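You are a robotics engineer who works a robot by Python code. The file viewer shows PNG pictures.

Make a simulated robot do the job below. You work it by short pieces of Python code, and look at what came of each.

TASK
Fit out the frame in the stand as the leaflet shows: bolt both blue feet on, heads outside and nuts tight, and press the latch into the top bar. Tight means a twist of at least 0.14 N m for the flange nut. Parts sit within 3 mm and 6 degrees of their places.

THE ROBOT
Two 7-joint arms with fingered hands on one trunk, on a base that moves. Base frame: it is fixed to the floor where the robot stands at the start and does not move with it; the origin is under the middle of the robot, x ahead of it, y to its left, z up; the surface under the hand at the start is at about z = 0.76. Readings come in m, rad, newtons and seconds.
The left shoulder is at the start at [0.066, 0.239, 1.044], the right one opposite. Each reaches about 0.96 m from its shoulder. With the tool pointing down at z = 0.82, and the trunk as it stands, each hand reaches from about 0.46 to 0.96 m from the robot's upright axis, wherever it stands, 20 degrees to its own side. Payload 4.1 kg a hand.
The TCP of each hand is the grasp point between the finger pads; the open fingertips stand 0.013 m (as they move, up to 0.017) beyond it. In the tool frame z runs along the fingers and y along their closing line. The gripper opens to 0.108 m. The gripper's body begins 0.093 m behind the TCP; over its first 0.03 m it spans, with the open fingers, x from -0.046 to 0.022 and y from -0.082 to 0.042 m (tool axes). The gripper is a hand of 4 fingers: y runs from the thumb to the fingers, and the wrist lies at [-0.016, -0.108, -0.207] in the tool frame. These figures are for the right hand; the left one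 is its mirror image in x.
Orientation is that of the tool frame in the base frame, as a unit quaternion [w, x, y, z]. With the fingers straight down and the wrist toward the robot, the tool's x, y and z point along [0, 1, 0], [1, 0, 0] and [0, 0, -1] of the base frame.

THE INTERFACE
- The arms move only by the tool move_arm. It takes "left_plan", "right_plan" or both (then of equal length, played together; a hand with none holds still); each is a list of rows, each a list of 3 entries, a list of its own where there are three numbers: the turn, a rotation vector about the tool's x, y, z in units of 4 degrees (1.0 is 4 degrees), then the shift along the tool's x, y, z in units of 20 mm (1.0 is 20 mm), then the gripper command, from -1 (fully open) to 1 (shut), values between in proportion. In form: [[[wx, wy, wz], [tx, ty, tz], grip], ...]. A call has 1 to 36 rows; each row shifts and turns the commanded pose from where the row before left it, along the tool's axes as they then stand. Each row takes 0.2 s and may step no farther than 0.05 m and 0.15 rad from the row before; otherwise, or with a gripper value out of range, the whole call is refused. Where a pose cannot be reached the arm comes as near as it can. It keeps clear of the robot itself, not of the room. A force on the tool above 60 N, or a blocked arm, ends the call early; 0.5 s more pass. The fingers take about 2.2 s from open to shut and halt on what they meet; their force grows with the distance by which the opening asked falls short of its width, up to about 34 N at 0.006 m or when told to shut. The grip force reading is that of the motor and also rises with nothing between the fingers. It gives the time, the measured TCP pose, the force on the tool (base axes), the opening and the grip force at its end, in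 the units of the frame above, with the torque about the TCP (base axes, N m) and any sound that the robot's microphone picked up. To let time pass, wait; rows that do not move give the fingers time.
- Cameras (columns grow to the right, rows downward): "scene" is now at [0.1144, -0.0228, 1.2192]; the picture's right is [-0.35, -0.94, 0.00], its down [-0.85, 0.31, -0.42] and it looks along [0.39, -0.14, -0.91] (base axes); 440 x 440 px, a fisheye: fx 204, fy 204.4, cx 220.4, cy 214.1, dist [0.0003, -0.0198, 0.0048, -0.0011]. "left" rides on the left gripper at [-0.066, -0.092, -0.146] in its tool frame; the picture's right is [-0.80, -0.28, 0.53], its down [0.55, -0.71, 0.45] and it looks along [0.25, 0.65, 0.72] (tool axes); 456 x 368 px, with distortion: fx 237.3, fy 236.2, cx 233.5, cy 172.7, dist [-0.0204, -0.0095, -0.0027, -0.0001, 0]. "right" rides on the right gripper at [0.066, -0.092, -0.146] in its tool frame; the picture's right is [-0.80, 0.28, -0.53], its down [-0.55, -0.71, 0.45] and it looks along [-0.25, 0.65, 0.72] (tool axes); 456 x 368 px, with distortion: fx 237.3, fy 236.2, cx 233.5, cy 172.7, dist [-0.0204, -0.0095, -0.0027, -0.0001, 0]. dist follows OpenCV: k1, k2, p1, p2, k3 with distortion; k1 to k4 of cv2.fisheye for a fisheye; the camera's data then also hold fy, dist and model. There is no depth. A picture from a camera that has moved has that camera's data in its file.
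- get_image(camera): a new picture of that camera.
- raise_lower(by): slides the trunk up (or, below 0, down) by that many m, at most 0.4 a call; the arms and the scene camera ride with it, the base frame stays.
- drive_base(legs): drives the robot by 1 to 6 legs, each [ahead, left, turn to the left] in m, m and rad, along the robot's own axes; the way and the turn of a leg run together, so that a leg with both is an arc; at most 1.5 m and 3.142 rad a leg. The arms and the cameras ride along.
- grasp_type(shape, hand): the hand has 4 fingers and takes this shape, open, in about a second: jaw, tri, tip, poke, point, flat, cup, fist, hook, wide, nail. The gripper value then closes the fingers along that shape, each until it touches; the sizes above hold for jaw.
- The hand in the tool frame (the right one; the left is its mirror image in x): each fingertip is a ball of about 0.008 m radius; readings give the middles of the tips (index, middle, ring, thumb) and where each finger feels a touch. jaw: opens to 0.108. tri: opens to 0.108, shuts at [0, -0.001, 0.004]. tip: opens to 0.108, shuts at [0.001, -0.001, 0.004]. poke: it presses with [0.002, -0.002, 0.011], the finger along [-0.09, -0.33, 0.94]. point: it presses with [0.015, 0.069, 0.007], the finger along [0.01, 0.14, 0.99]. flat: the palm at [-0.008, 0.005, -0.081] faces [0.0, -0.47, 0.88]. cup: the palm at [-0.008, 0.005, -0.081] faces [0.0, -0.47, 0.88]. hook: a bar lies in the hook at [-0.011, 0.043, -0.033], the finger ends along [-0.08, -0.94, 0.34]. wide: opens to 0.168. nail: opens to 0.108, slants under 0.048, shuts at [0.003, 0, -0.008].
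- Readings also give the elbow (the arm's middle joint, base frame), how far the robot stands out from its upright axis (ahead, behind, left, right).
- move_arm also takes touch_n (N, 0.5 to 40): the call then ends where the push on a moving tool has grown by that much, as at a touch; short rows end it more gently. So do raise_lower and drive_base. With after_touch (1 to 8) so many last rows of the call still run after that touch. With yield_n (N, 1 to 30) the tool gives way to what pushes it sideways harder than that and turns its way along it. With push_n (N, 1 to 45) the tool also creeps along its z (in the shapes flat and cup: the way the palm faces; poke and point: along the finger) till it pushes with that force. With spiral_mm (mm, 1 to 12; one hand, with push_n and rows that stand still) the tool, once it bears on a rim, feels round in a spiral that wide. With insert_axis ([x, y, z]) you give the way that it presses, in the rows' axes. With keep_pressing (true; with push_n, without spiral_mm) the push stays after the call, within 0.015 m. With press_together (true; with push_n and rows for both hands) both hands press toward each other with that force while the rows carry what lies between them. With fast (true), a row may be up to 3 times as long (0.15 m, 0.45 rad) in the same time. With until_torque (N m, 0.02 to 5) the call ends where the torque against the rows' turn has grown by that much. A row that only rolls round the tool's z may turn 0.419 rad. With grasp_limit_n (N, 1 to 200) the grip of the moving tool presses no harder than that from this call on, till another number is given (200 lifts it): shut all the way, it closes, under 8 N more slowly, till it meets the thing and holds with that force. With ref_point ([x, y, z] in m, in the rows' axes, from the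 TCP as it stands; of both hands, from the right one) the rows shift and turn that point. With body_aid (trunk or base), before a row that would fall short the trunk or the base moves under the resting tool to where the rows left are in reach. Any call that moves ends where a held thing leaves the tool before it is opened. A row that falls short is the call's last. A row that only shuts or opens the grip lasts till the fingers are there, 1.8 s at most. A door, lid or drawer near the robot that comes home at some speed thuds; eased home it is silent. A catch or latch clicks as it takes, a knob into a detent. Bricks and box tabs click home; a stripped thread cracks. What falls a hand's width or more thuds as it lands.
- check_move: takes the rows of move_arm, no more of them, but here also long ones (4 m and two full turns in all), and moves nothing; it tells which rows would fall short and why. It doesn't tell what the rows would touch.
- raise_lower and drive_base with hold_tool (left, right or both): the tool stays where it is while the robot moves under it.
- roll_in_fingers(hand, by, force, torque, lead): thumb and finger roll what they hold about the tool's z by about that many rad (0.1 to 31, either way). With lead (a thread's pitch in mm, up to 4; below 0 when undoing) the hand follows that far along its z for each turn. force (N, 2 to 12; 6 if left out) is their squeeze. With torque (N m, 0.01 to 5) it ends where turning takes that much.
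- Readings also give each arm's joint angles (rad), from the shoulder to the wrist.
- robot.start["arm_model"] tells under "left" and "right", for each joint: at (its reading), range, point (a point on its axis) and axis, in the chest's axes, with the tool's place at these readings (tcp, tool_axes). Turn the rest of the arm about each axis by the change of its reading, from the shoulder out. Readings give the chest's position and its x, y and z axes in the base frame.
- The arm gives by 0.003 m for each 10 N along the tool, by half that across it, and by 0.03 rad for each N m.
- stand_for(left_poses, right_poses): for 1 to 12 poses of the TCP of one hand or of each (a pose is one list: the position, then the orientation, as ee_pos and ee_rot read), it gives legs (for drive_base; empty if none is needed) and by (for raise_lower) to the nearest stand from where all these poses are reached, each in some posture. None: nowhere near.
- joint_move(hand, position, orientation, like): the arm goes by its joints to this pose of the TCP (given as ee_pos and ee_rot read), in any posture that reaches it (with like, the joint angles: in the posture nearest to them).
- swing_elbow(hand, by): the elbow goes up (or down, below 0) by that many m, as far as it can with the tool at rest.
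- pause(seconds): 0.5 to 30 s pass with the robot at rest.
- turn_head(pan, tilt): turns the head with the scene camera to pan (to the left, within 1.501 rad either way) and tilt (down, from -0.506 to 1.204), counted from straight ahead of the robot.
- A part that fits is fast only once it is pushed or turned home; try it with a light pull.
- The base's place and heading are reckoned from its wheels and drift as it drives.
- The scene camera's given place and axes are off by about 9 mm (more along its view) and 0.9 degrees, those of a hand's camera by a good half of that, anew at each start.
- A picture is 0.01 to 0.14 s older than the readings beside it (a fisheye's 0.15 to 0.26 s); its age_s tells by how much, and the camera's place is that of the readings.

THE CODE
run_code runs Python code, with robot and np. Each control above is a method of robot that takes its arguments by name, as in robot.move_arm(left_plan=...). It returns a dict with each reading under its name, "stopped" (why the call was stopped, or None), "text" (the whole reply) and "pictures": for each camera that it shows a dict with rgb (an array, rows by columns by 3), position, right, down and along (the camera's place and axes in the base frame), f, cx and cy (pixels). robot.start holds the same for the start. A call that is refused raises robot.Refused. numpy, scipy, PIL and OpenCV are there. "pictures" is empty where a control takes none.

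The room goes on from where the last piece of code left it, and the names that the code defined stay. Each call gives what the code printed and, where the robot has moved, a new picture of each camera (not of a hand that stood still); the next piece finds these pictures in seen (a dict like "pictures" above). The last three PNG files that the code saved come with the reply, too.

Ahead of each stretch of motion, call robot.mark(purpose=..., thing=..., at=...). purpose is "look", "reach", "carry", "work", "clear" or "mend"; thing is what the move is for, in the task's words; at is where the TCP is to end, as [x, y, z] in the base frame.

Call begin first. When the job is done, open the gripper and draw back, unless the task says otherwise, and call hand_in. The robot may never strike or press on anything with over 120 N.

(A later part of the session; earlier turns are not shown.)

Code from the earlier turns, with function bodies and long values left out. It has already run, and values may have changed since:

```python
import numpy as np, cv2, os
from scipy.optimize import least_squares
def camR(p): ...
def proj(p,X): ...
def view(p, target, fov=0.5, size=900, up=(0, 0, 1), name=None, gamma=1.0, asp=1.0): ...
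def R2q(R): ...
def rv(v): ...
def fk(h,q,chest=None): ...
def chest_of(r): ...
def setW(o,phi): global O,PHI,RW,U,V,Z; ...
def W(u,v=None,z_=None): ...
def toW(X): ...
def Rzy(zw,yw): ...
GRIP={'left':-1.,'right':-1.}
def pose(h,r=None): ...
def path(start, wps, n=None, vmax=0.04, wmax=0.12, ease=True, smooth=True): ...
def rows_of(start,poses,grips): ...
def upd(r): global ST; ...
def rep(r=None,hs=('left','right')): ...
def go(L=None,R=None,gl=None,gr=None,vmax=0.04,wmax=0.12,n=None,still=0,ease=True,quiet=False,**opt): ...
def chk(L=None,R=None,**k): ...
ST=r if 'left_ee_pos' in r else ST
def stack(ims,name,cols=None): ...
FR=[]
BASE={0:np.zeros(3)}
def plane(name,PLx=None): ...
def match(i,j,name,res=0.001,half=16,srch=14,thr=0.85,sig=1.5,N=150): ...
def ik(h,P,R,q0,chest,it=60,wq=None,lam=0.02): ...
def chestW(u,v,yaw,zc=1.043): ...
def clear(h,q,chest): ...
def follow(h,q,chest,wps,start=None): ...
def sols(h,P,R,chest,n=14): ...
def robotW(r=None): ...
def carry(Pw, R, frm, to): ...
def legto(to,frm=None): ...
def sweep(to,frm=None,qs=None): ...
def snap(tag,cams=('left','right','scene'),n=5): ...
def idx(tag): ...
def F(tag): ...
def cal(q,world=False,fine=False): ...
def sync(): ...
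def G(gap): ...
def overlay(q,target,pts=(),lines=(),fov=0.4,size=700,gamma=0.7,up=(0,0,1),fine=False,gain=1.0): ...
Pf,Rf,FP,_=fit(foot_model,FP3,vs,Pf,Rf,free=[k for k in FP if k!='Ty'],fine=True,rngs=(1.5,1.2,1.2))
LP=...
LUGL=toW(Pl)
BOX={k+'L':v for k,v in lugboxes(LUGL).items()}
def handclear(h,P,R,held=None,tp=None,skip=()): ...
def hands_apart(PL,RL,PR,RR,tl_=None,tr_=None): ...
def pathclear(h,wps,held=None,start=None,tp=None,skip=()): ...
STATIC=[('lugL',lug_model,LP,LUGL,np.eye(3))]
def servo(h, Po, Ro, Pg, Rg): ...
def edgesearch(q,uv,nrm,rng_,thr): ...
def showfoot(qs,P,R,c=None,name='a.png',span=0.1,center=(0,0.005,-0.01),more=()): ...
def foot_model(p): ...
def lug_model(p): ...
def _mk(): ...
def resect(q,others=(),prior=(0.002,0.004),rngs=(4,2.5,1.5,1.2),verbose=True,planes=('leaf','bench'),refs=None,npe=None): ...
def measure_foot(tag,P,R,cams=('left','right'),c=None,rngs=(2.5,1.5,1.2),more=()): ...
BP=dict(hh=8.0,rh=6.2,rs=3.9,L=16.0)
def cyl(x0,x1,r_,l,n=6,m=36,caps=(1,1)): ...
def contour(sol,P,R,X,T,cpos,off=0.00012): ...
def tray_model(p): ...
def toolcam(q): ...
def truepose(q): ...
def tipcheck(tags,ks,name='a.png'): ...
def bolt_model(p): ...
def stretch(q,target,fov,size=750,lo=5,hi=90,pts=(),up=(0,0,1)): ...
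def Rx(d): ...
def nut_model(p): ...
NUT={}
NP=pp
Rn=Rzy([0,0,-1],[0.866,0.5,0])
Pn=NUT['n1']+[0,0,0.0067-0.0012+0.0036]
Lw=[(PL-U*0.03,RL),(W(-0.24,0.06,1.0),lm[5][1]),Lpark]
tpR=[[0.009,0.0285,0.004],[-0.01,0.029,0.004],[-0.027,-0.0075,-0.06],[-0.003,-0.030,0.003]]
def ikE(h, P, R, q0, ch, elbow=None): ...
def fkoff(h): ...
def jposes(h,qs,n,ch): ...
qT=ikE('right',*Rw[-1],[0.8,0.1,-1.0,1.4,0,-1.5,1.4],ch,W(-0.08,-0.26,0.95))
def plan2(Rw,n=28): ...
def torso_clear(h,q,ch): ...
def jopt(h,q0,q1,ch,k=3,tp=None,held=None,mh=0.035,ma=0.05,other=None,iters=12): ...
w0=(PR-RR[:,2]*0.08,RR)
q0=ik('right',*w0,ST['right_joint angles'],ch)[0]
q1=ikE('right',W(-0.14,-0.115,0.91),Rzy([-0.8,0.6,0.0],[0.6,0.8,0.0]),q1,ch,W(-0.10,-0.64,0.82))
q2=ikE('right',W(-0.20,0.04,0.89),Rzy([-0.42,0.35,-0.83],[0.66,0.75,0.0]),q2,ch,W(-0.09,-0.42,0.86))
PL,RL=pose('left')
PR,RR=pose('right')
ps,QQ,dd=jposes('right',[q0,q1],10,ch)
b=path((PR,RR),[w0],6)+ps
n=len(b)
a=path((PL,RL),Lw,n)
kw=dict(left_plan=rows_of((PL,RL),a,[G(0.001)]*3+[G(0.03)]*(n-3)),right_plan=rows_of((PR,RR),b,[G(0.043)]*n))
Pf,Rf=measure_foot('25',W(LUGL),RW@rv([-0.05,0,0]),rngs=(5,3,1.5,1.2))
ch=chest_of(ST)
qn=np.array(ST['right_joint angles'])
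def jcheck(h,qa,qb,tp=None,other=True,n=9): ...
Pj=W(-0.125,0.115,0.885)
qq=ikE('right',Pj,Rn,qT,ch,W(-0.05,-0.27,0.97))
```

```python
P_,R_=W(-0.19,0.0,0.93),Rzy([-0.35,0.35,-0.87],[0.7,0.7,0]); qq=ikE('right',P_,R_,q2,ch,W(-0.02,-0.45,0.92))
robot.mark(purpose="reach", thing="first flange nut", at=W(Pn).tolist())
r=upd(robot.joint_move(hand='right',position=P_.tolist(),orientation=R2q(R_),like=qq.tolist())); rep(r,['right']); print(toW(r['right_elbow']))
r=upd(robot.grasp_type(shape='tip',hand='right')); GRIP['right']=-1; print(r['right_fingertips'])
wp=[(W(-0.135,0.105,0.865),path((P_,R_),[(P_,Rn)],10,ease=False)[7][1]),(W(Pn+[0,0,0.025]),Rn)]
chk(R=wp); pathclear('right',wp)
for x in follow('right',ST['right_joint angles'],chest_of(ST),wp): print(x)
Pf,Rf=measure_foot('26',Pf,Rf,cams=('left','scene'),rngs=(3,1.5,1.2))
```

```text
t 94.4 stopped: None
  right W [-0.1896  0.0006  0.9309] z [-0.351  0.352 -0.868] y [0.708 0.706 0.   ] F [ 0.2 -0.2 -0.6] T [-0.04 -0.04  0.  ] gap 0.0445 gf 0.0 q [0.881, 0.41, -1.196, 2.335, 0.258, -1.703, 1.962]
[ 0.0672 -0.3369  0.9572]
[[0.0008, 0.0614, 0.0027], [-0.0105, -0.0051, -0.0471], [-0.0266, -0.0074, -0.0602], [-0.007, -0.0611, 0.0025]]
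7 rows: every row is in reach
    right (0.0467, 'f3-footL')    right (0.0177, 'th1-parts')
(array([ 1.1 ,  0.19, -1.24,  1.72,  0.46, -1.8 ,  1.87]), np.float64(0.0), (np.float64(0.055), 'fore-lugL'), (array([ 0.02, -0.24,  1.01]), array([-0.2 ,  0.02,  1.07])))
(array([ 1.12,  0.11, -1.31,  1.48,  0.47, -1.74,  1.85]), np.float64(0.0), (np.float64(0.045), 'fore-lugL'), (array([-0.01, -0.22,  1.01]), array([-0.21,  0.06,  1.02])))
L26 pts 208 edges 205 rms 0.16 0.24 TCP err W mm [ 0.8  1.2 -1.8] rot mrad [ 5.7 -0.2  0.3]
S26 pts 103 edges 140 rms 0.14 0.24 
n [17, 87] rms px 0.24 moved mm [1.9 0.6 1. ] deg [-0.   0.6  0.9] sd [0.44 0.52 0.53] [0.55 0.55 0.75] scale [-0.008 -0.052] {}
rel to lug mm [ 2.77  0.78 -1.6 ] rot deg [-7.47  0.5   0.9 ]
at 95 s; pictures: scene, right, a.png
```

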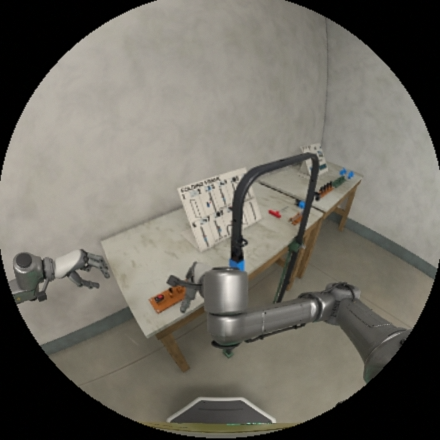

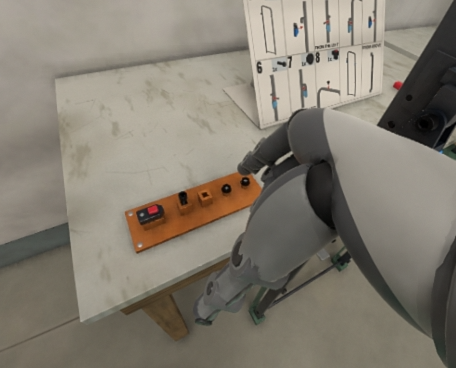

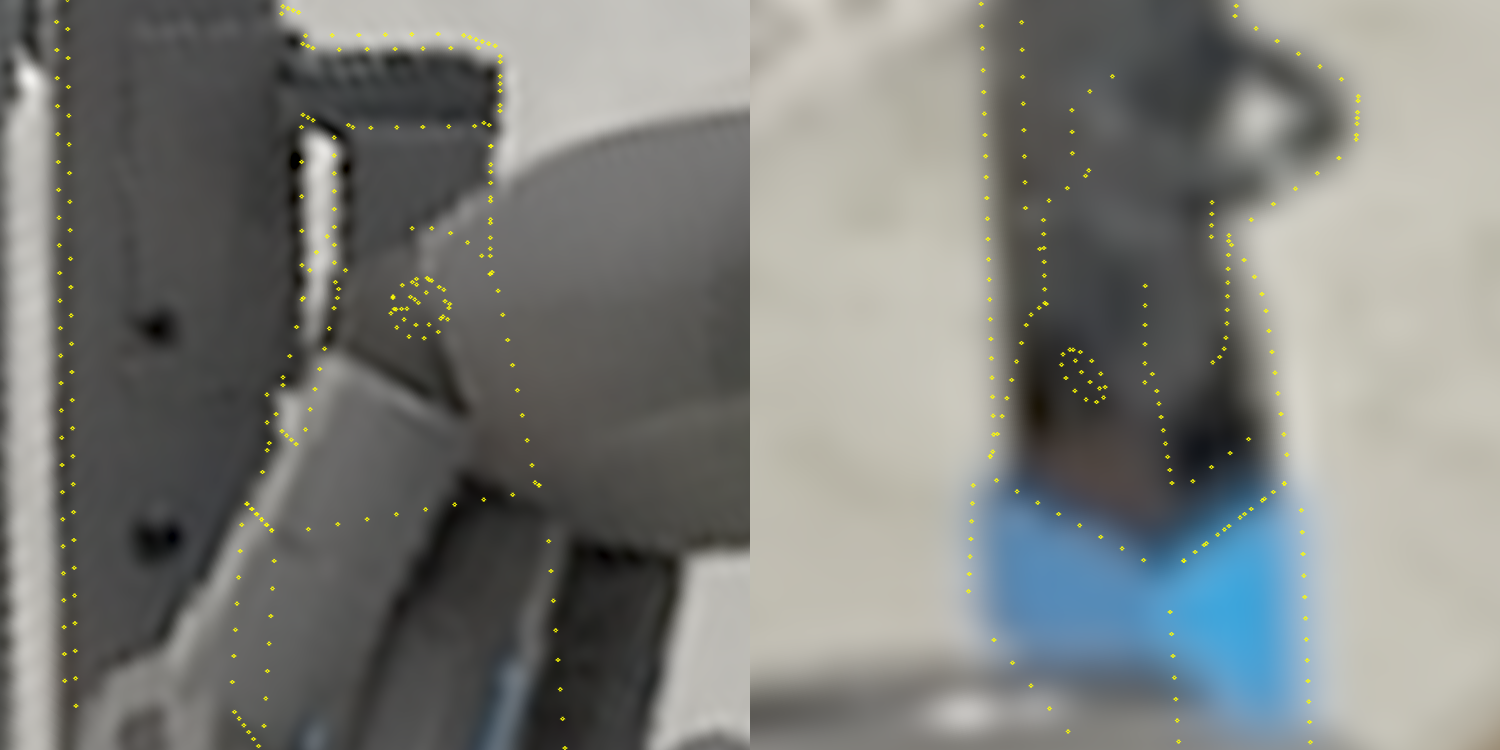

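```python
FOOTL=(LUGL+[0.0008,0,-0.0015],rv([np.radians(-7.4),0,0]))
go(R=wp,gr=G(0.024),vmax=0.025,n=10); print(toW(ST['right_elbow']),clear('right',ST['right_joint angles'],chest_of(ST)),ST['right_fingertips'])
F27=snap('27',('left','right')); resect(F('R27')); resect(F('L27'))
Pt,Rt_=truepose(F('R27')); tp=np.array(ST['right_fingertips'])@Rt_.T+Pt
print('nut top in tool',Rt_.T@(W(NUT['n1']+[0,0,0.0067])-Pt)*1000)
stack([overlay(F(t),W(NUT['n1']+[0,0,0.02]),[(x,0.008) for x in tp]+[(W(NUT[k]+[0,0,0.0067]),0.0064) for k in NUT],fov=f,size=750,fine=True) for t,f in(('R27',0.6),('L27',0.4))],'a.png')
```

```text
t 97.9 stopped: None
  right W [-0.1198  0.13    0.8128] z [-0.004  0.005 -1.   ] y [ 0.868  0.496 -0.001] F [-0.5  0.4 -0.1] T [ 0.03 -0.05 -0.03] gap 0.0253 gf 0.1 q [1.199, 0.15, -1.403, 1.511, 0.572, -1.696, 1.946]
  * right joints allow a turn about the tool's z of [1.222, -1.571]
[ 0.0034 -0.2141  1.032 ] (np.float64(0.04), 'fore-lugL', array([-0.  , -0.21,  1.03]), array([-0.21,  0.06,  1.02])) [[0.0002, 0.0192, 0.0043], [-0.0096, -0.0041, -0.0495], [-0.0275, -0.0078, -0.0602], [-0.0009, -0.0196, 0.0031]]
R27 pts 123 edges 32 rms 0.18 0.3 TCP err W mm [-0.8  2.   0. ] rot mrad [-2.9  0.8 -2.1]
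L27 pts 83 edges 229 rms 0.18 0.24 TCP err W mm [ 0.8  1.5 -2.2] rot mrad [ 4.2 -0.9  1. ]
nut top in tool [-4.3461 -1.8624 27.8949]
at 98 s; pictures: scene, right, a.png
```

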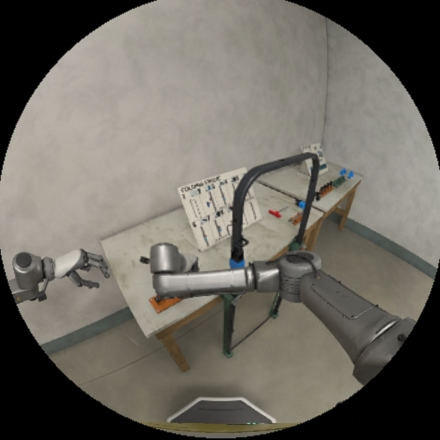

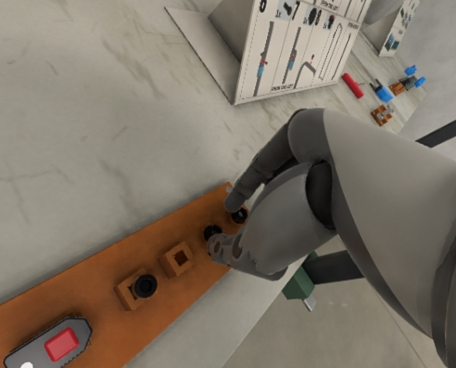

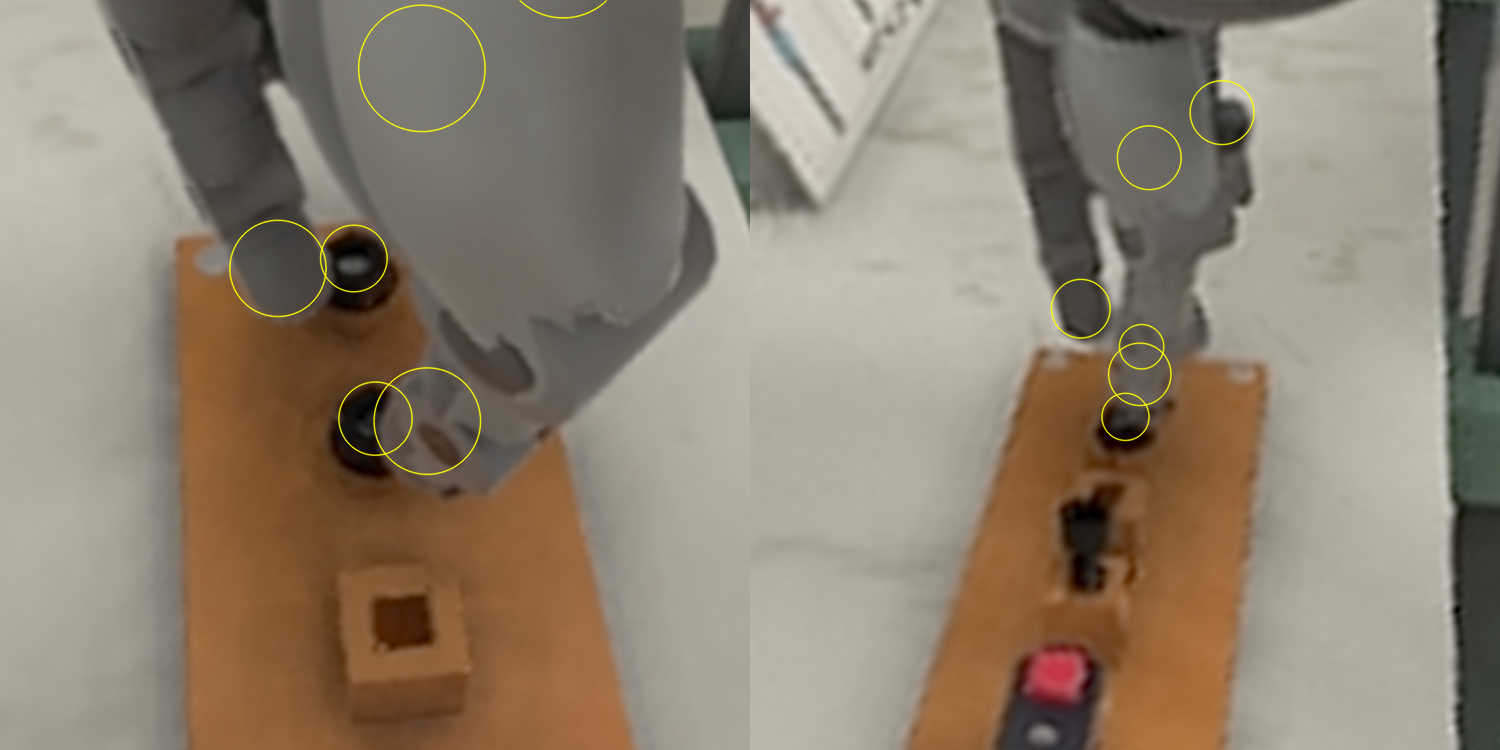

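```python
ntop=NUT['n1']+[0,0,0.0067]; want=np.array([-0.0004,-0.0003,0.0022])
tg=servo('right',Pt,Rt_,W(ntop)-Rn@want,Rn)
go(R=[(tg[0]+[0,0,0.012],tg[1]),tg],vmax=0.008,touch_n=3)
F28=snap('28',('left','right')); resect(F('R28')); resect(F('L28'))
Pt,Rt_=truepose(F('R28')); tp=np.array(ST['right_fingertips'])@Rt_.T+Pt
print('nut top in tool',Rt_.T@(W(ntop)-Pt)*1000)
stack([overlay(F(t),W(ntop),[(x,0.008) for x in tp]+[(W(NUT[k]+[0,0,0.0067]),0.0064) for k in NUT],fov=f,size=750,fine=True) for t,f in(('R28',0.45),('L28',0.25))],'a.png')
```

```text
t 99.8 stopped: None
  right W [-0.119   0.1252  0.7869] z [ 0.003  0.001 -1.   ] y [0.863 0.505 0.003] F [ 0.1  0.2 -0.3] T [-0.02  0.01 -0.01] gap 0.0252 gf 0.0 q [1.166, 0.143, -1.433, 1.489, 0.541, -1.663, 1.946]
  * right joints allow a turn about the tool's z of [1.222, -1.571]
R28 pts 120 edges 29 rms 0.2 0.13 TCP err W mm [-0.2  1.7 -0.2] rot mrad [ 2.2  2.4 -0.2]
L28 pts 66 edges 237 rms 0.17 0.25 TCP err W mm [ 0.7  1.1 -1.7] rot mrad [ 4.8 -0.2  1.3]
nut top in tool [ 0.8664 -0.6788  1.7474]
at 100 s; pictures: scene, right, a.png
```

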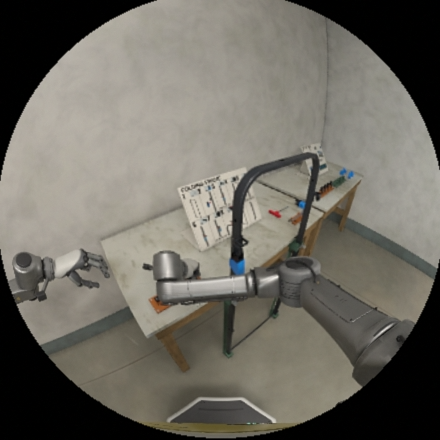

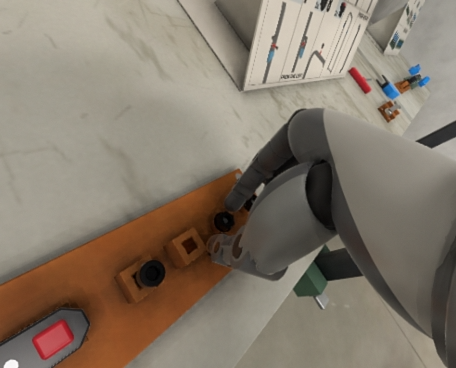

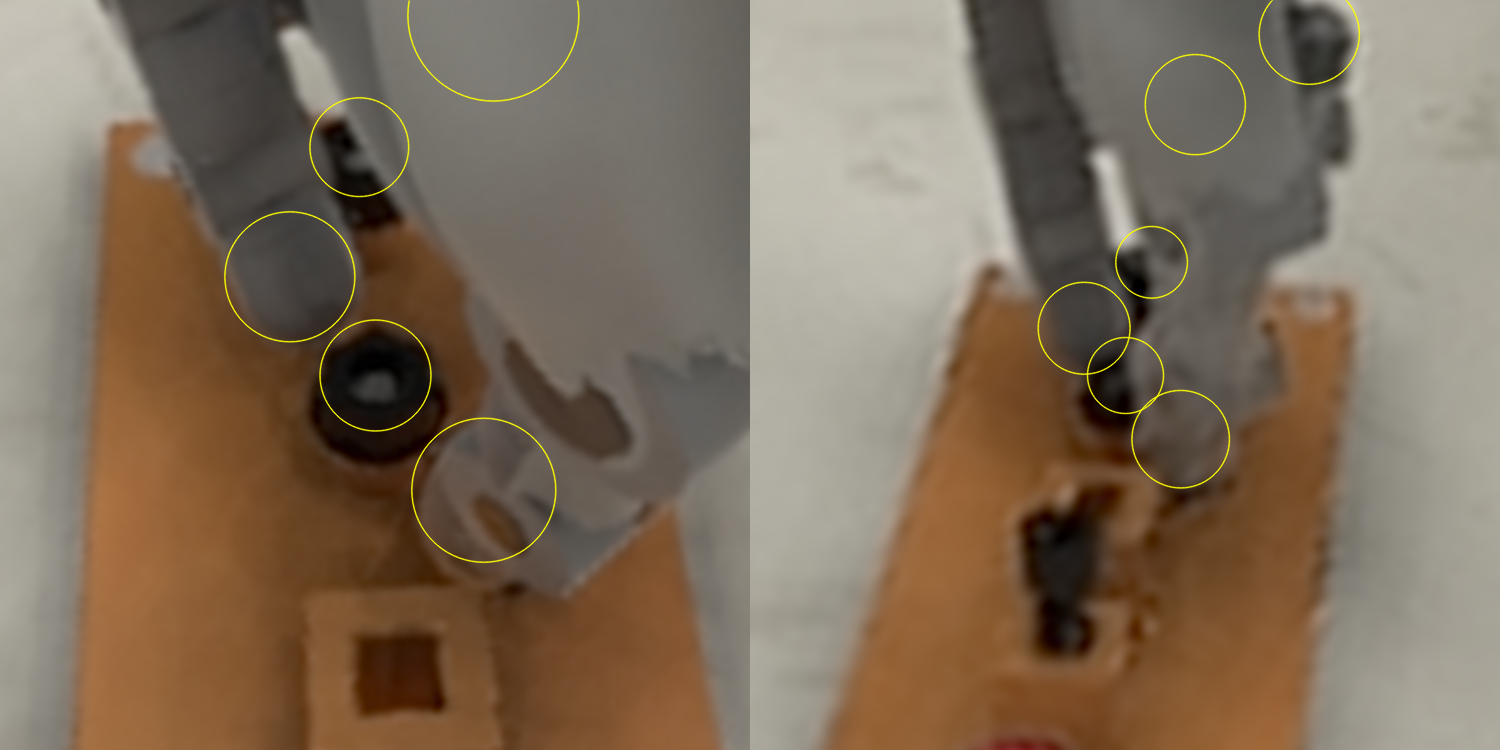

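```python
P,R=pose('right')
r=upd(robot.move_arm(right_plan=rows_of((P,R),[(P+R@[0.0008,-0.0006,0],R)]*6,[GRIP['right']]+[1.0]*5),grasp_limit_n=10)); GRIP['right']=1.0; rep(r,['right']); print(r['right_fingertips'])
F29=snap('29',('left','right'))
robot.mark(purpose="carry", thing="first flange nut", at=W(LUGL+[0.03,0,0]).tolist())
P,R=pose('right'); go(R=(P+[0,0,0.03],R),n=4,ease=False,touch_n=5); print(ST['right_fingertips'])
F30=snap('30',('left','right')); resect(F('R30')); resect(F('L30')); Pt,Rt_=truepose(F('R30'))
stack([view(toolcam(F('R29')),[0,0,0.004],0.25,500,up=(0,0,-1),gamma=0.55)['rgb'],view(toolcam(F('R30')),[0,0,0.004],0.25,500,up=(0,0,-1),gamma=0.55)['rgb'],view(cal(F('L30'),fine=True),Pt,0.15,500,gamma=0.6)['rgb']],'a.png')
```

```text
t 102.3 stopped: None
  right W [-0.1189  0.1252  0.7873] z [ 0.002  0.003 -1.   ] y [0.864 0.504 0.004] F [0.5 0.  0.3] T [-0.04 -0.    0.  ] gap 0.0153 gf 10.4 q [1.166, 0.143, -1.433, 1.489, 0.541, -1.663, 1.946]
  * left_mean force [0.21, 0.17, 0.01]
  * right_mean force [0.23, 0.01, 0.63]
  * right_touch [[-0.0004, 0.009, 0.0047], None, None, [0.0021, -0.0066, 0.0039]]
  * right joints allow a turn about the tool's z of [1.222, -1.571]
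[[0.0012, 0.013, 0.003], [-0.009, -0.0027, -0.0635], [-0.0264, -0.0052, -0.0707], [0.0015, -0.0121, 0.0016]]
t 103.9 stopped: None
  right W [-0.1196  0.1261  0.8176] z [ 0.002  0.003 -1.   ] y [0.864 0.504 0.004] F [-0.   0.5  0.2] T [-0.03  0.    0.01] gap 0.0153 gf 9.5 q [1.194, 0.154, -1.388, 1.532, 0.564, -1.717, 1.929]
  * right_touch [[-0.0005, 0.0087, 0.0031], None, None, [0.0022, -0.0063, 0.0033]]
  * right joints allow a turn about the tool's z of [1.222, -1.571]
[[0.0012, 0.013, 0.003], [-0.0093, -0.0016, -0.0638], [-0.0265, -0.004, -0.0706], [0.0015, -0.0121, 0.0016]]
R30 pts 151 edges 35 rms 0.16 0.3 TCP err W mm [-1.1  2.9  1.3] rot mrad [-5.4  3.2 -1.9]
L30 pts 71 edges 217 rms 0.17 0.26 TCP err W mm [ 0.2  1.7 -1.2] rot mrad [ 2.5 -0.1  0.7]
at 104 s; pictures: scene, right, a.png
```

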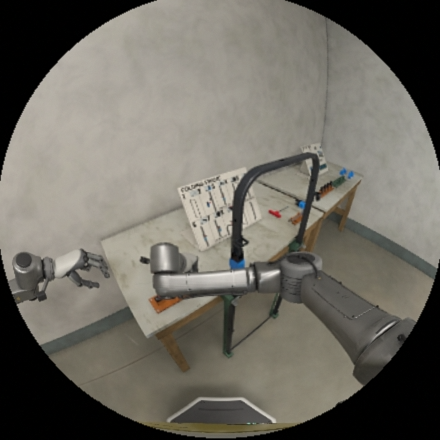

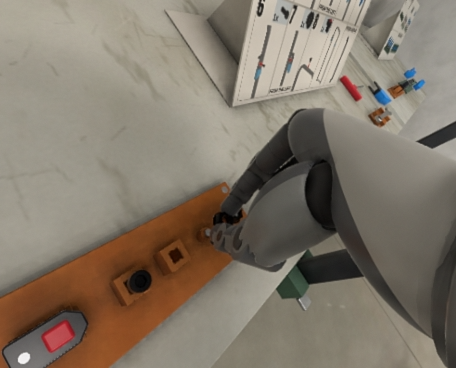

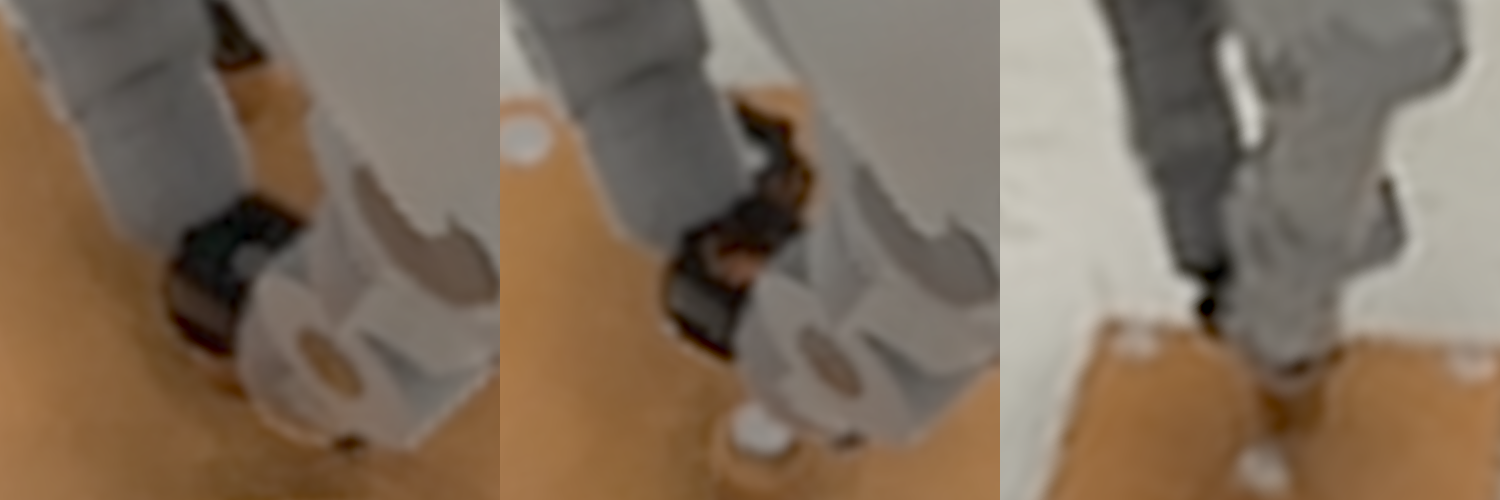

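```python
gam=np.radians(12); Rnut=Rzy([-1,0,0],[0,np.sin(gam),np.cos(gam)]); Rhead=Rzy([1,0,0],[0,1,0])
for stand in[(-0.43,-0.43,-0.7,1.173),(-0.10,-0.62,0,1.173),(-0.10,-0.62,0,1.05),(-0.15,-0.58,-0.1,1.10),(-0.10,-0.56,0,1.173)]:
    ch_=chestW(*stand); print('STAND',stand)
    for h,nm,P,R in[('right','nut',LUGL+[0.025,0,0],Rnut),('right','pre',LUGL+[0.07,-0.03,-0.01],Rnut),('left','head',LUGL+[-0.025,0,0],Rhead),('left','pre',LUGL+[-0.07,0,0],Rhead)]:
        s=sols(h,W(P),R,ch_,10); print(' ',h,nm,[str(x) for x in s[0][1:]] if s else None)
print(handclear('right',W(LUGL+[0.027,0,0]),Rnut,skip=('footL','lugL')))
```

```text
STAND (-0.43, -0.43, -0.7, 1.173)
  right nut ['0.02', '0.05', 'wr-postL', '[ 0.82  0.15  0.23  0.84  2.35 -1.98 -0.87]', '[ 0.01 -0.31  0.94]']
  right pre None
  left head ['0.21', '0.072', 'wr-lugL', '[ 1.11  0.63 -1.79  2.13 -0.63 -1.66 -2.79]', '[-0.45  0.13  1.05]']
  left pre ['0.27', '0.116', 'wr-lugL', '[ 1.14  0.7  -1.91  2.23 -0.67 -1.74 -2.73]', '[-0.47  0.14  1.07]']
STAND (-0.1, -0.62, 0, 1.173)
  right nut ['0.49', '0.05', 'wr-postL', '[ 0.39  0.26  0.13  1.53  2.37 -1.25 -1.08]', '[ 0.23 -0.37  0.85]']
  right pre ['0.4', '0.097', 'wr-bench', '[ 0.38 -0.01  0.55  1.63  2.08 -1.59 -0.82]', '[ 0.14 -0.38  0.83]']
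  left head ['0.77', '0.072', 'wr-lugL', '[ 1.17  0.86 -1.63  1.74 -1.32 -0.54 -2.03]', '[-0.55 -0.22  1.11]']
  left pre ['0.42', '0.116', 'wr-lugL', '[ 0.32  0.4  -0.49  2.09  0.79 -0.54  1.4 ]', '[-0.47 -0.4   0.84]']
STAND (-0.1, -0.62, 0, 1.05)
  right nut ['0.57', '0.05', 'wr-postL', '[ 1.13  1.07 -1.35  1.48 -2.29 -1.19 -2.07]', '[ 0.41 -0.26  1.02]']
  right pre ['0.62', '0.097', 'wr-bench', '[ 1.15  1.18 -1.47  1.54 -2.24 -1.3  -2.1 ]', '[ 0.43 -0.29  1.04]']
  left head ['0.37', '0.072', 'wr-lugL', '[ 0.65  0.57 -0.72  2.14  0.34 -0.57  2.15]', '[-0.5  -0.29  0.81]']
  left pre ['0.49', '0.116', 'wr-lugL', '[ 1.    1.02 -1.2   1.95 -0.88 -0.24 -2.51]', '[-0.6  -0.27  0.98]']
STAND (-0.15, -0.58, -0.1, 1.1)
  right nut ['0.53', '0.05', 'wr-postL', '[ 1.12  1.02 -1.43  1.43 -2.33 -1.31 -2.07]', '[ 0.38 -0.26  1.05]']
  right pre ['0.42', '0.098', 'wr-bench', '[ 0.34  0.35  0.19  1.74  2.45 -1.23 -0.87]', '[ 0.24 -0.39  0.78]']
  left head ['0.46', '0.072', 'wr-lugL', '[ 1.18  0.95 -1.6   2.05 -0.85 -0.69 -2.52]', '[-0.58 -0.15  1.06]']
  left pre ['0.23', '0.116', 'wr-lugL', '[ 0.38  0.52 -0.61  2.28  0.28 -0.62  1.99]', '[-0.53 -0.3   0.8 ]']
STAND (-0.1, -0.56, 0, 1.173)
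  right nut ['0.45', '0.05', 'wr-postL', '[ 0.24  0.3   0.08  1.75  2.41 -1.17 -1.06]', '[ 0.25 -0.36  0.83]']
  right pre ['0.51', '0.097', 'wr-bench', '[ 0.93  1.1  -1.48  1.52 -2.35 -1.4  -2.27]', '[ 0.43 -0.24  1.09]']
  left head ['0.55', '0.072', 'wr-lugL', '[ 1.4   0.85 -2.02  1.93 -1.15 -0.89 -2.1 ]', '[-0.52 -0.14  1.17]']
  left pre ['0.56', '0.116', 'wr-lugL', '[ 0.64  0.91 -1.08  1.94 -1.27 -0.22 -2.44]', '[-0.6  -0.27  0.99]']
(-0.0069, 'f1-tubeL')
at 104 s; pictures: none, as the robot has not moved
```

```python
C0=np.array([-0.10,-0.585,0.0]); now=robotW()
Rt=carry(W(0.10,-0.14,0.96),Rzy([-1,0.1,0],[0,0.7,0.7]),C0,now); Lt=carry(W(-0.15,-0.08,1.0),Rzy([1,0.1,-0.2],[0,1,0]),C0,now)
print(toW(Rt[0]),toW(Lt[0]))
Rw=[(W(-0.15,0.085,0.875),Rzy([-0.15,0.15,-1],[0.8,0.6,0])),(W(-0.19,-0.02,0.93),Rzy([-0.45,0.4,-0.8],[0.7,0.7,0.05])),(W(-0.13,-0.14,0.95),Rzy([-0.65,0.6,-0.4],[0.6,0.7,0.35])),Rt]
pathclear('right',Rw); chk(R=Rw); a_=follow('right',ST['right_joint angles'],chest_of(ST),Rw)
for x in a_: print(x)
Lw=[(W(-0.33,0.12,0.99),path(pose('left'),[Lt],10,ease=False)[3][1]),Lt]
pathclear('left',Lw); chk(L=Lw); b_=follow('left',ST['left_joint angles'],chest_of(ST),Lw)
for x in b_: print(x)
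n=24; b=path(pose('right'),Rw,n); a=[pose('left')]*8+path(pose('left'),Lw,n-8); print(min(hands_apart(*x,*y) for x,y in zip(a,b)))
sweep(C0,qs={'left':b_[-1][0],'right':a_[-1][0]})
```

```text
[ 0.0114 -0.2148  0.96  ] [-0.1415 -0.0081  1.    ]
    right (0.0398, 'th1-parts')    right (0.0421, 'palm-footL')    right (0.0401, 'palm-footL')    right (0.0811, 'f0-footL')
18 rows: every row is in reach
(array([ 1.13,  0.31, -1.3 ,  1.9 ,  0.51, -1.71,  1.98]), np.float64(0.0), (np.float64(0.05), 'fore-lugL'), (array([ 0.05, -0.25,  1.03]), array([-0.2 , -0.02,  1.08])))
(array([ 0.88,  0.56, -1.27,  2.41,  0.22, -1.49,  2.08]), np.float64(0.0), (np.float64(0.072), 'wr-lugL'), (array([ 0.1 , -0.37,  0.98]), array([-0.16, -0.19,  1.09])))
(array([ 0.2 ,  1.  , -0.97,  2.4 , -0.47, -0.35,  2.22]), np.float64(0.0), (np.float64(0.089), 'wr-lugL'), (array([ 0.09, -0.66,  0.95]), array([-0.04, -0.35,  0.99])))
(array([-0.18,  0.6 , -0.23,  1.91, -0.37,  0.79,  1.95]), np.float64(0.0), (np.float64(0.157), 'wr-lugL'), (array([-0.06, -0.69,  0.85]), array([ 0.11, -0.41,  0.87])))
    left (0.1721, 'th1-parts')    left (0.0706, 'f1-footL')
13 rows: left hand would fall short: row 8, 9, 10, 11, 12, 13 (row 8: the arm would meet the other arm; short by 0.017 m and 0.052 rad; the last pose is in reach with the trunk moved by 0.1 m; with body_aid the robot looks for a place from which the rows are in reach)
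(array([-0.1 ,  1.54, -0.35,  2.15, -0.29,  0.22,  2.14]), np.float64(0.0), (np.float64(0.248), 'wr-bench'), (array([-0.85,  0.04,  1.15]), array([-0.54,  0.15,  1.09])))
(array([ 0.37,  0.96, -0.89,  2.33, -0.18, -0.45,  2.5 ]), np.float64(0.0), (np.float64(0.166), 'wr-lugL'), (array([-0.7 ,  0.07,  0.96]), array([-0.37,  0.02,  1.02])))
(0.0877, 'f0-cam')
[-0.43 -0.43] -0.7 [-0.14 -0.01  1.  ] 0.166 wr-lugL [ 0.01 -0.22  0.96] 0.227 wr-lugL
[-0.38 -0.47] -0.58 [-0.15 -0.02  1.  ] 0.171 wr-lugL [ 0.03 -0.21  0.96] 0.222 wr-lugL
[-0.33 -0.5 ] -0.47 [-0.15 -0.03  1.  ] 0.175 wr-lugL [ 0.05 -0.2   0.96] 0.217 wr-lugL
[-0.28 -0.53] -0.35 [-0.15 -0.04  1.  ] 0.179 wr-lugL [ 0.06 -0.19  0.96] 0.212 wr-lugL
[-0.22 -0.56] -0.23 [-0.15 -0.05  1.  ] 0.183 wr-lugL [ 0.08 -0.17  0.96] 0.207 wr-lugL
[-0.16 -0.58] -0.12 [-0.15 -0.07  1.  ] 0.186 wr-lugL [ 0.09 -0.16  0.96] 0.201 wr-lugL
[-0.1  -0.58] 0.0 [-0.15 -0.08  1.  ] 0.188 wr-lugL [ 0.1  -0.14  0.96] 0.184 wr-clampR
at 104 s; pictures: scene
```

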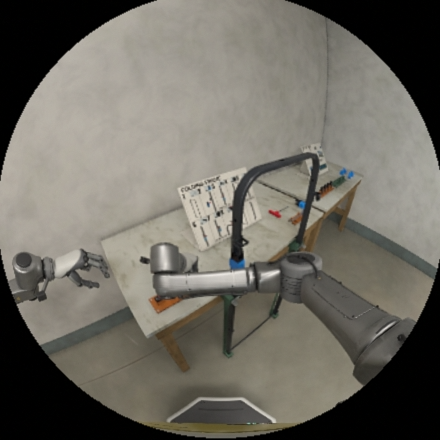

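```python
n=24; b=path(pose('right'),Rw,n); a=[pose('left')]*9+path(pose('left'),Lw,n-9)
kw=dict(left_plan=rows_of(pose('left'),a,[GRIP['left']]*n),right_plan=rows_of(pose('right'),b,[1.0]*n))
t_=robot.check_move(**kw)['text'].split('\n')[0]; print(t_)
if t_.startswith('every'):
    r=upd(robot.move_arm(**kw)); rep(); print(toW(ST['right_elbow']),toW(ST['left_elbow']))
    sweep(C0)
```

```text
every row is in reach
t 109.7 stopped: None
  left W [-0.1362 -0.0091  1.0023] z [ 0.813 -0.547 -0.199] y [0.561 0.828 0.012] F [-0.4  0.5  0.1] T [0.   0.   0.05] gap 0.0311 gf 0.0 q [0.361, 0.946, -0.876, 2.349, -0.141, -0.478, 2.45]
  right W [ 0.0132 -0.2125  0.9582] z [-0.702  0.712 -0.005] y [0.499 0.496 0.71 ] F [ 1.5 -0.   0.8] T [-0.   -0.03  0.01] gap 0.0152 gf 10.0 q [-0.171, 0.675, -0.307, 1.929, -0.248, 0.747, 1.827]
  * right_touch [[0.0004, 0.0091, 0.0041], None, None, [0.0012, -0.0042, 0.0029]]
  * left joints allow a turn about the tool's z of [6.283, -1.396]
  * right joints allow a turn about the tool's z of [1.745, -5.585]
[-0.0418 -0.7065  0.8662] [-0.6974  0.0713  0.9584]
[-0.43 -0.43] -0.7 [-0.14 -0.01  1.  ] 0.166 wr-lugL [ 0.01 -0.21  0.96] 0.224 wr-lugL
[-0.38 -0.47] -0.58 [-0.15 -0.02  1.  ] 0.171 wr-lugL [ 0.03 -0.2   0.96] 0.219 wr-lugL
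[-0.33 -0.5 ] -0.47 [-0.15 -0.03  1.  ] 0.175 wr-lugL [ 0.04 -0.2   0.96] 0.214 wr-lugL
[-0.28 -0.53] -0.35 [-0.15 -0.04  1.  ] 0.179 wr-lugL [ 0.06 -0.18  0.96] 0.209 wr-lugL
[-0.22 -0.56] -0.23 [-0.15 -0.06  1.  ] 0.183 wr-lugL [ 0.07 -0.17  0.96] 0.204 wr-lugL
[-0.16 -0.58] -0.12 [-0.15 -0.07  1.  ] 0.186 wr-lugL [ 0.09 -0.16  0.96] 0.198 wr-lugL
[-0.1  -0.58] 0.0 [-0.15 -0.08  1.  ] 0.188 wr-lugL [ 0.1  -0.14  0.96] 0.183 wr-clampR
at 110 s; pictures: scene, right, left
```

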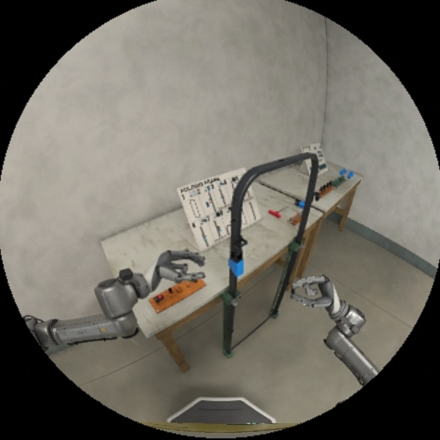

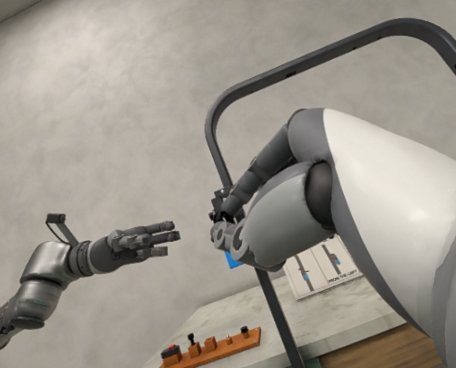

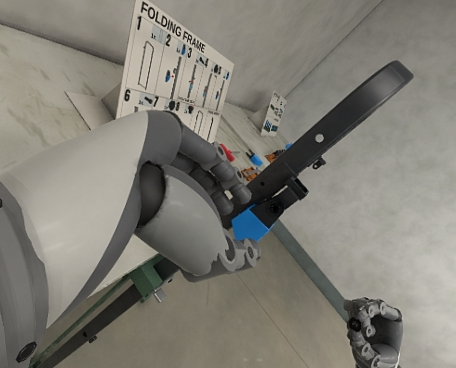

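```python
F31=snap('31',('left','right')); resect(F('L31')); resect(F('R31'))
r=upd(robot.grasp_type(shape='tip',hand='left')); GRIP['left']=-1
r=upd(robot.drive_base(legs=[legto(C0)])); rep()
r=upd(robot.turn_head(pan=-0.12,tilt=0.6))
STAND=2; BASE[2]=BASE[1].copy(); sync()
F32=snap('32')
def relocalize(tags,refs=('R3','L3','R2','R4','L6','R6','L7','L4','S3','S6','L13')):
    # shift and turn of this stand from the new pictures against the map
    for srch in(20,5):
        obs=[]
        for t in tags:
            i=idx(t); sc=FR[i]['cam']=='scene'
            for t2 in refs:
                j=idx(t2); sc2=sc or FR[j]['cam']=='scene'
                for nm in('leaf','bench'):
                    m=match(i,j,nm,{'bench':0.002 if sc2 else 0.0012,'leaf':0.002 if sc2 else 0.0012}[nm],srch=srch,half=14,thr=0.83 if sc2 else 0.87,N=50)
                    if not m: continue
                    c=cal(FR[j],world=True,fine=True); P0,ax,ay,_,_=plane(nm); n=np.cross(ax,ay); d=m['rj']@camR(c).T
                    obs.append((i,c['position']+d*(((P0-c['position'])@n)/(d@n))[:,None],m['ui']))
        ii=sorted(set(o[0] for o in obs)); D={i:(np.vstack([o[1] for o in obs if o[0]==i]),np.vstack([o[2] for o in obs if o[0]==i])) for i in ii}; b0=BASE[STAND].copy()
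        def res(x):
            BASE[STAND]=x[:3]; o=[]
            for k,i in enumerate(ii):
                q=dict(FR[i],e=x[3+6*k:9+6*k]); a=(proj(cal(q,world=True,fine=True),D[i][0])-D[i][1]).ravel()/0.3
                o+=[min(1,np.sqrt(30/len(a)))*a/(1+(a/4)**2)**0.42,q['e']/([0.0015]*3+[0.003]*3)]
            return np.concatenate(o+[(x[:3]-b0)/0.03])
        s=least_squares(res,np.r_[b0,np.zeros(6*len(ii))],x_scale=0.002); BASE[STAND]=s.x[:3].copy(); print({FR[i]['tag']:len(D[i][0]) for i in ii},BASE[STAND])
    sync()
relocalize(['L32','R32','S32'])
for t in('L32','R32'): resect(F(t))
Pt,Rt_=truepose(F('R32'))
stack([view(cal(F('L32'),fine=True),Pt+Rt_@[0,0,-0.02],0.35,750,gamma=0.6)['rgb'],view(cal(F('S32')),Pt+Rt_@[0,0,-0.03],0.3,750,gamma=0.6)['rgb']],'a.png')
```

```text
L31 pts 207 edges 148 rms 0.17 0.3 TCP err W mm [-0.8  1.3 -2.3] rot mrad [1.6 3.7 0.8]
R31 pts 30 edges 86 rms 0.16 0.19 TCP err W mm [-1.5  2.3  0.5] rot mrad [ 0.9 -0.7 -6. ]
t 113.2 stopped: None
  left W [-0.1621 -0.0746  1.0008] z [ 0.971  0.131 -0.2  ] y [-0.131  0.991  0.014] F [ 0.5  0.2 -1.2] T [-0.04  0.02 -0.03] gap 0.105 gf 0.1 q [0.361, 0.946, -0.876, 2.347, -0.141, -0.478, 2.45]
  right W [ 0.0866 -0.1272  0.9591] z [-0.998  0.066 -0.006] y [0.043 0.702 0.71 ] F [-0.1  0.3  0.8] T [-0.02 -0.01  0.  ] gap 0.0152 gf 9.4 q [-0.171, 0.675, -0.307, 1.93, -0.248, 0.747, 1.827]
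  * right_touch [[0.0003, 0.0091, 0.0044], None, None, [0.002, -0.006, 0.0032]]
robot in W [-0.0976 -0.5849  0.0274]
{'L32': 306, 'S32': 154} [ 0.004   0.001  -0.0077]
{'L32': 347, 'R32': 7, 'S32': 196} [ 0.0036  0.0004 -0.0085]
robot in W [-0.0933 -0.5878  0.0174]
L32 pts 325 edges 115 rms 0.14 0.2 TCP err W mm [ 0.  -0.2 -0.3] rot mrad [-2.5  1.7  1.1]
R32 pts 8 edges 82 rms 0.19 0.14 TCP err W mm [1.2 0.8 0.4] rot mrad [ 2.3  1.  -2.7]
at 114 s; pictures: scene, right, left, a.png
```

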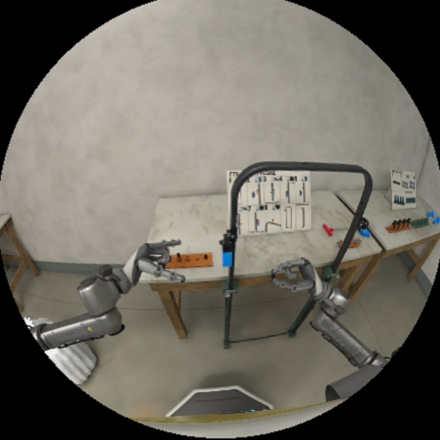

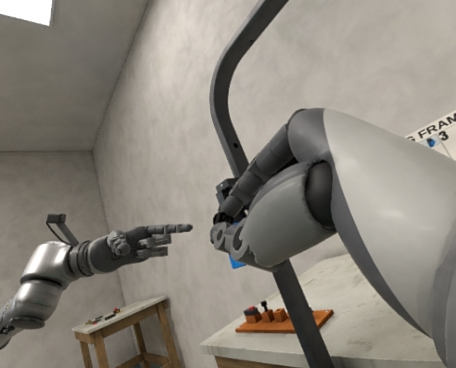

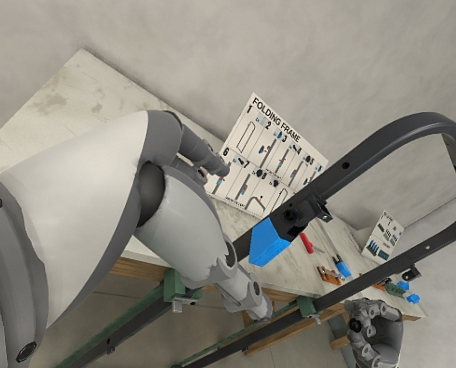

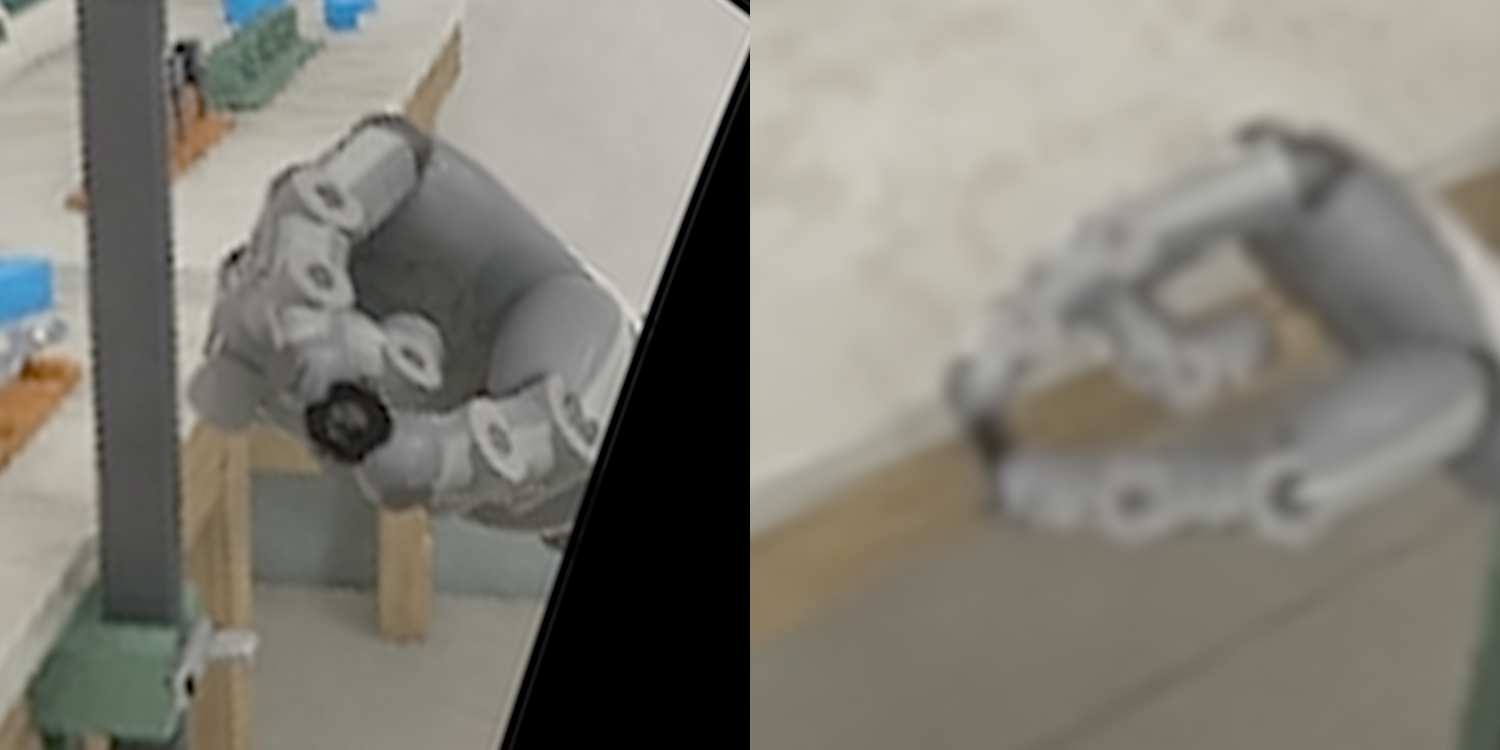

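```python
import inspect
print(pose('left'),pose('right'))
print(NP,BP,LP,FP)
print(STATIC.keys() if hasattr(STATIC,'keys') else len(STATIC))
```

```text
(array([0.2586, 0.7202, 1.0005]), array([[-0.1959, -0.2717,  0.9422],
       [-0.0415,  0.9623,  0.2689],
       [-0.9797,  0.0136, -0.1998]])) (array([0.5105, 0.703 , 0.9585]), array([[ 0.0529, -0.0606, -0.9968],
       [-0.7085,  0.7011, -0.0802],
       [ 0.7037,  0.7105, -0.0059]]))
{'rf': 8.1, 'tf': 1.5, 'af': 6.4, 'h': 6.7, 'rb': 3.6} {'hh': 8.0, 'rh': 6.25, 'rs': 3.95, 'L': 33.0, 'ch': 1.2} {'t': 7.864832317780298, 'r': 9.151716643830014, 'top': 22.41675202352198, 'rh': 3.967291161521734, 'b0': 1.072477910659677, 'b1': 28.92231785582048, 'bf': -12.288829284109662, 'bz': 32.08246070130929, 's0': 14.197101832287519, 's1': 32.4248477349096, 'sf': 12.60278622286975, 'sb': 35.0, 'sz0': -13.88197819464148, 'sz1': 36.11802019125713, 'p0': 15.64115348051249, 'p1': 30.951671324573624, 'pf': 17.31873963523481, 'pb': 44.282789247493405, 'sx': 1.0} {'Ay': -13.35209682962103, 'Az': -26.58220677333767, 'Ty': -10.6, 'Tz': -85.61865287848038, 'Cy': 29.12562608671483, 'Cz': -55.32847349246233, 'By': 23.387339132433965, 'tb': 13.4, 'to': 12.2, 'gi': 9.3, 'rf': 10.735714178589731, 'ay': -12.533215197248111, 'by': 21.768109158352505, 'ds': -16.502606779367444, 'rh': 3.995480769614009}
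2
at 114 s; pictures: none, as the robot has not moved
```

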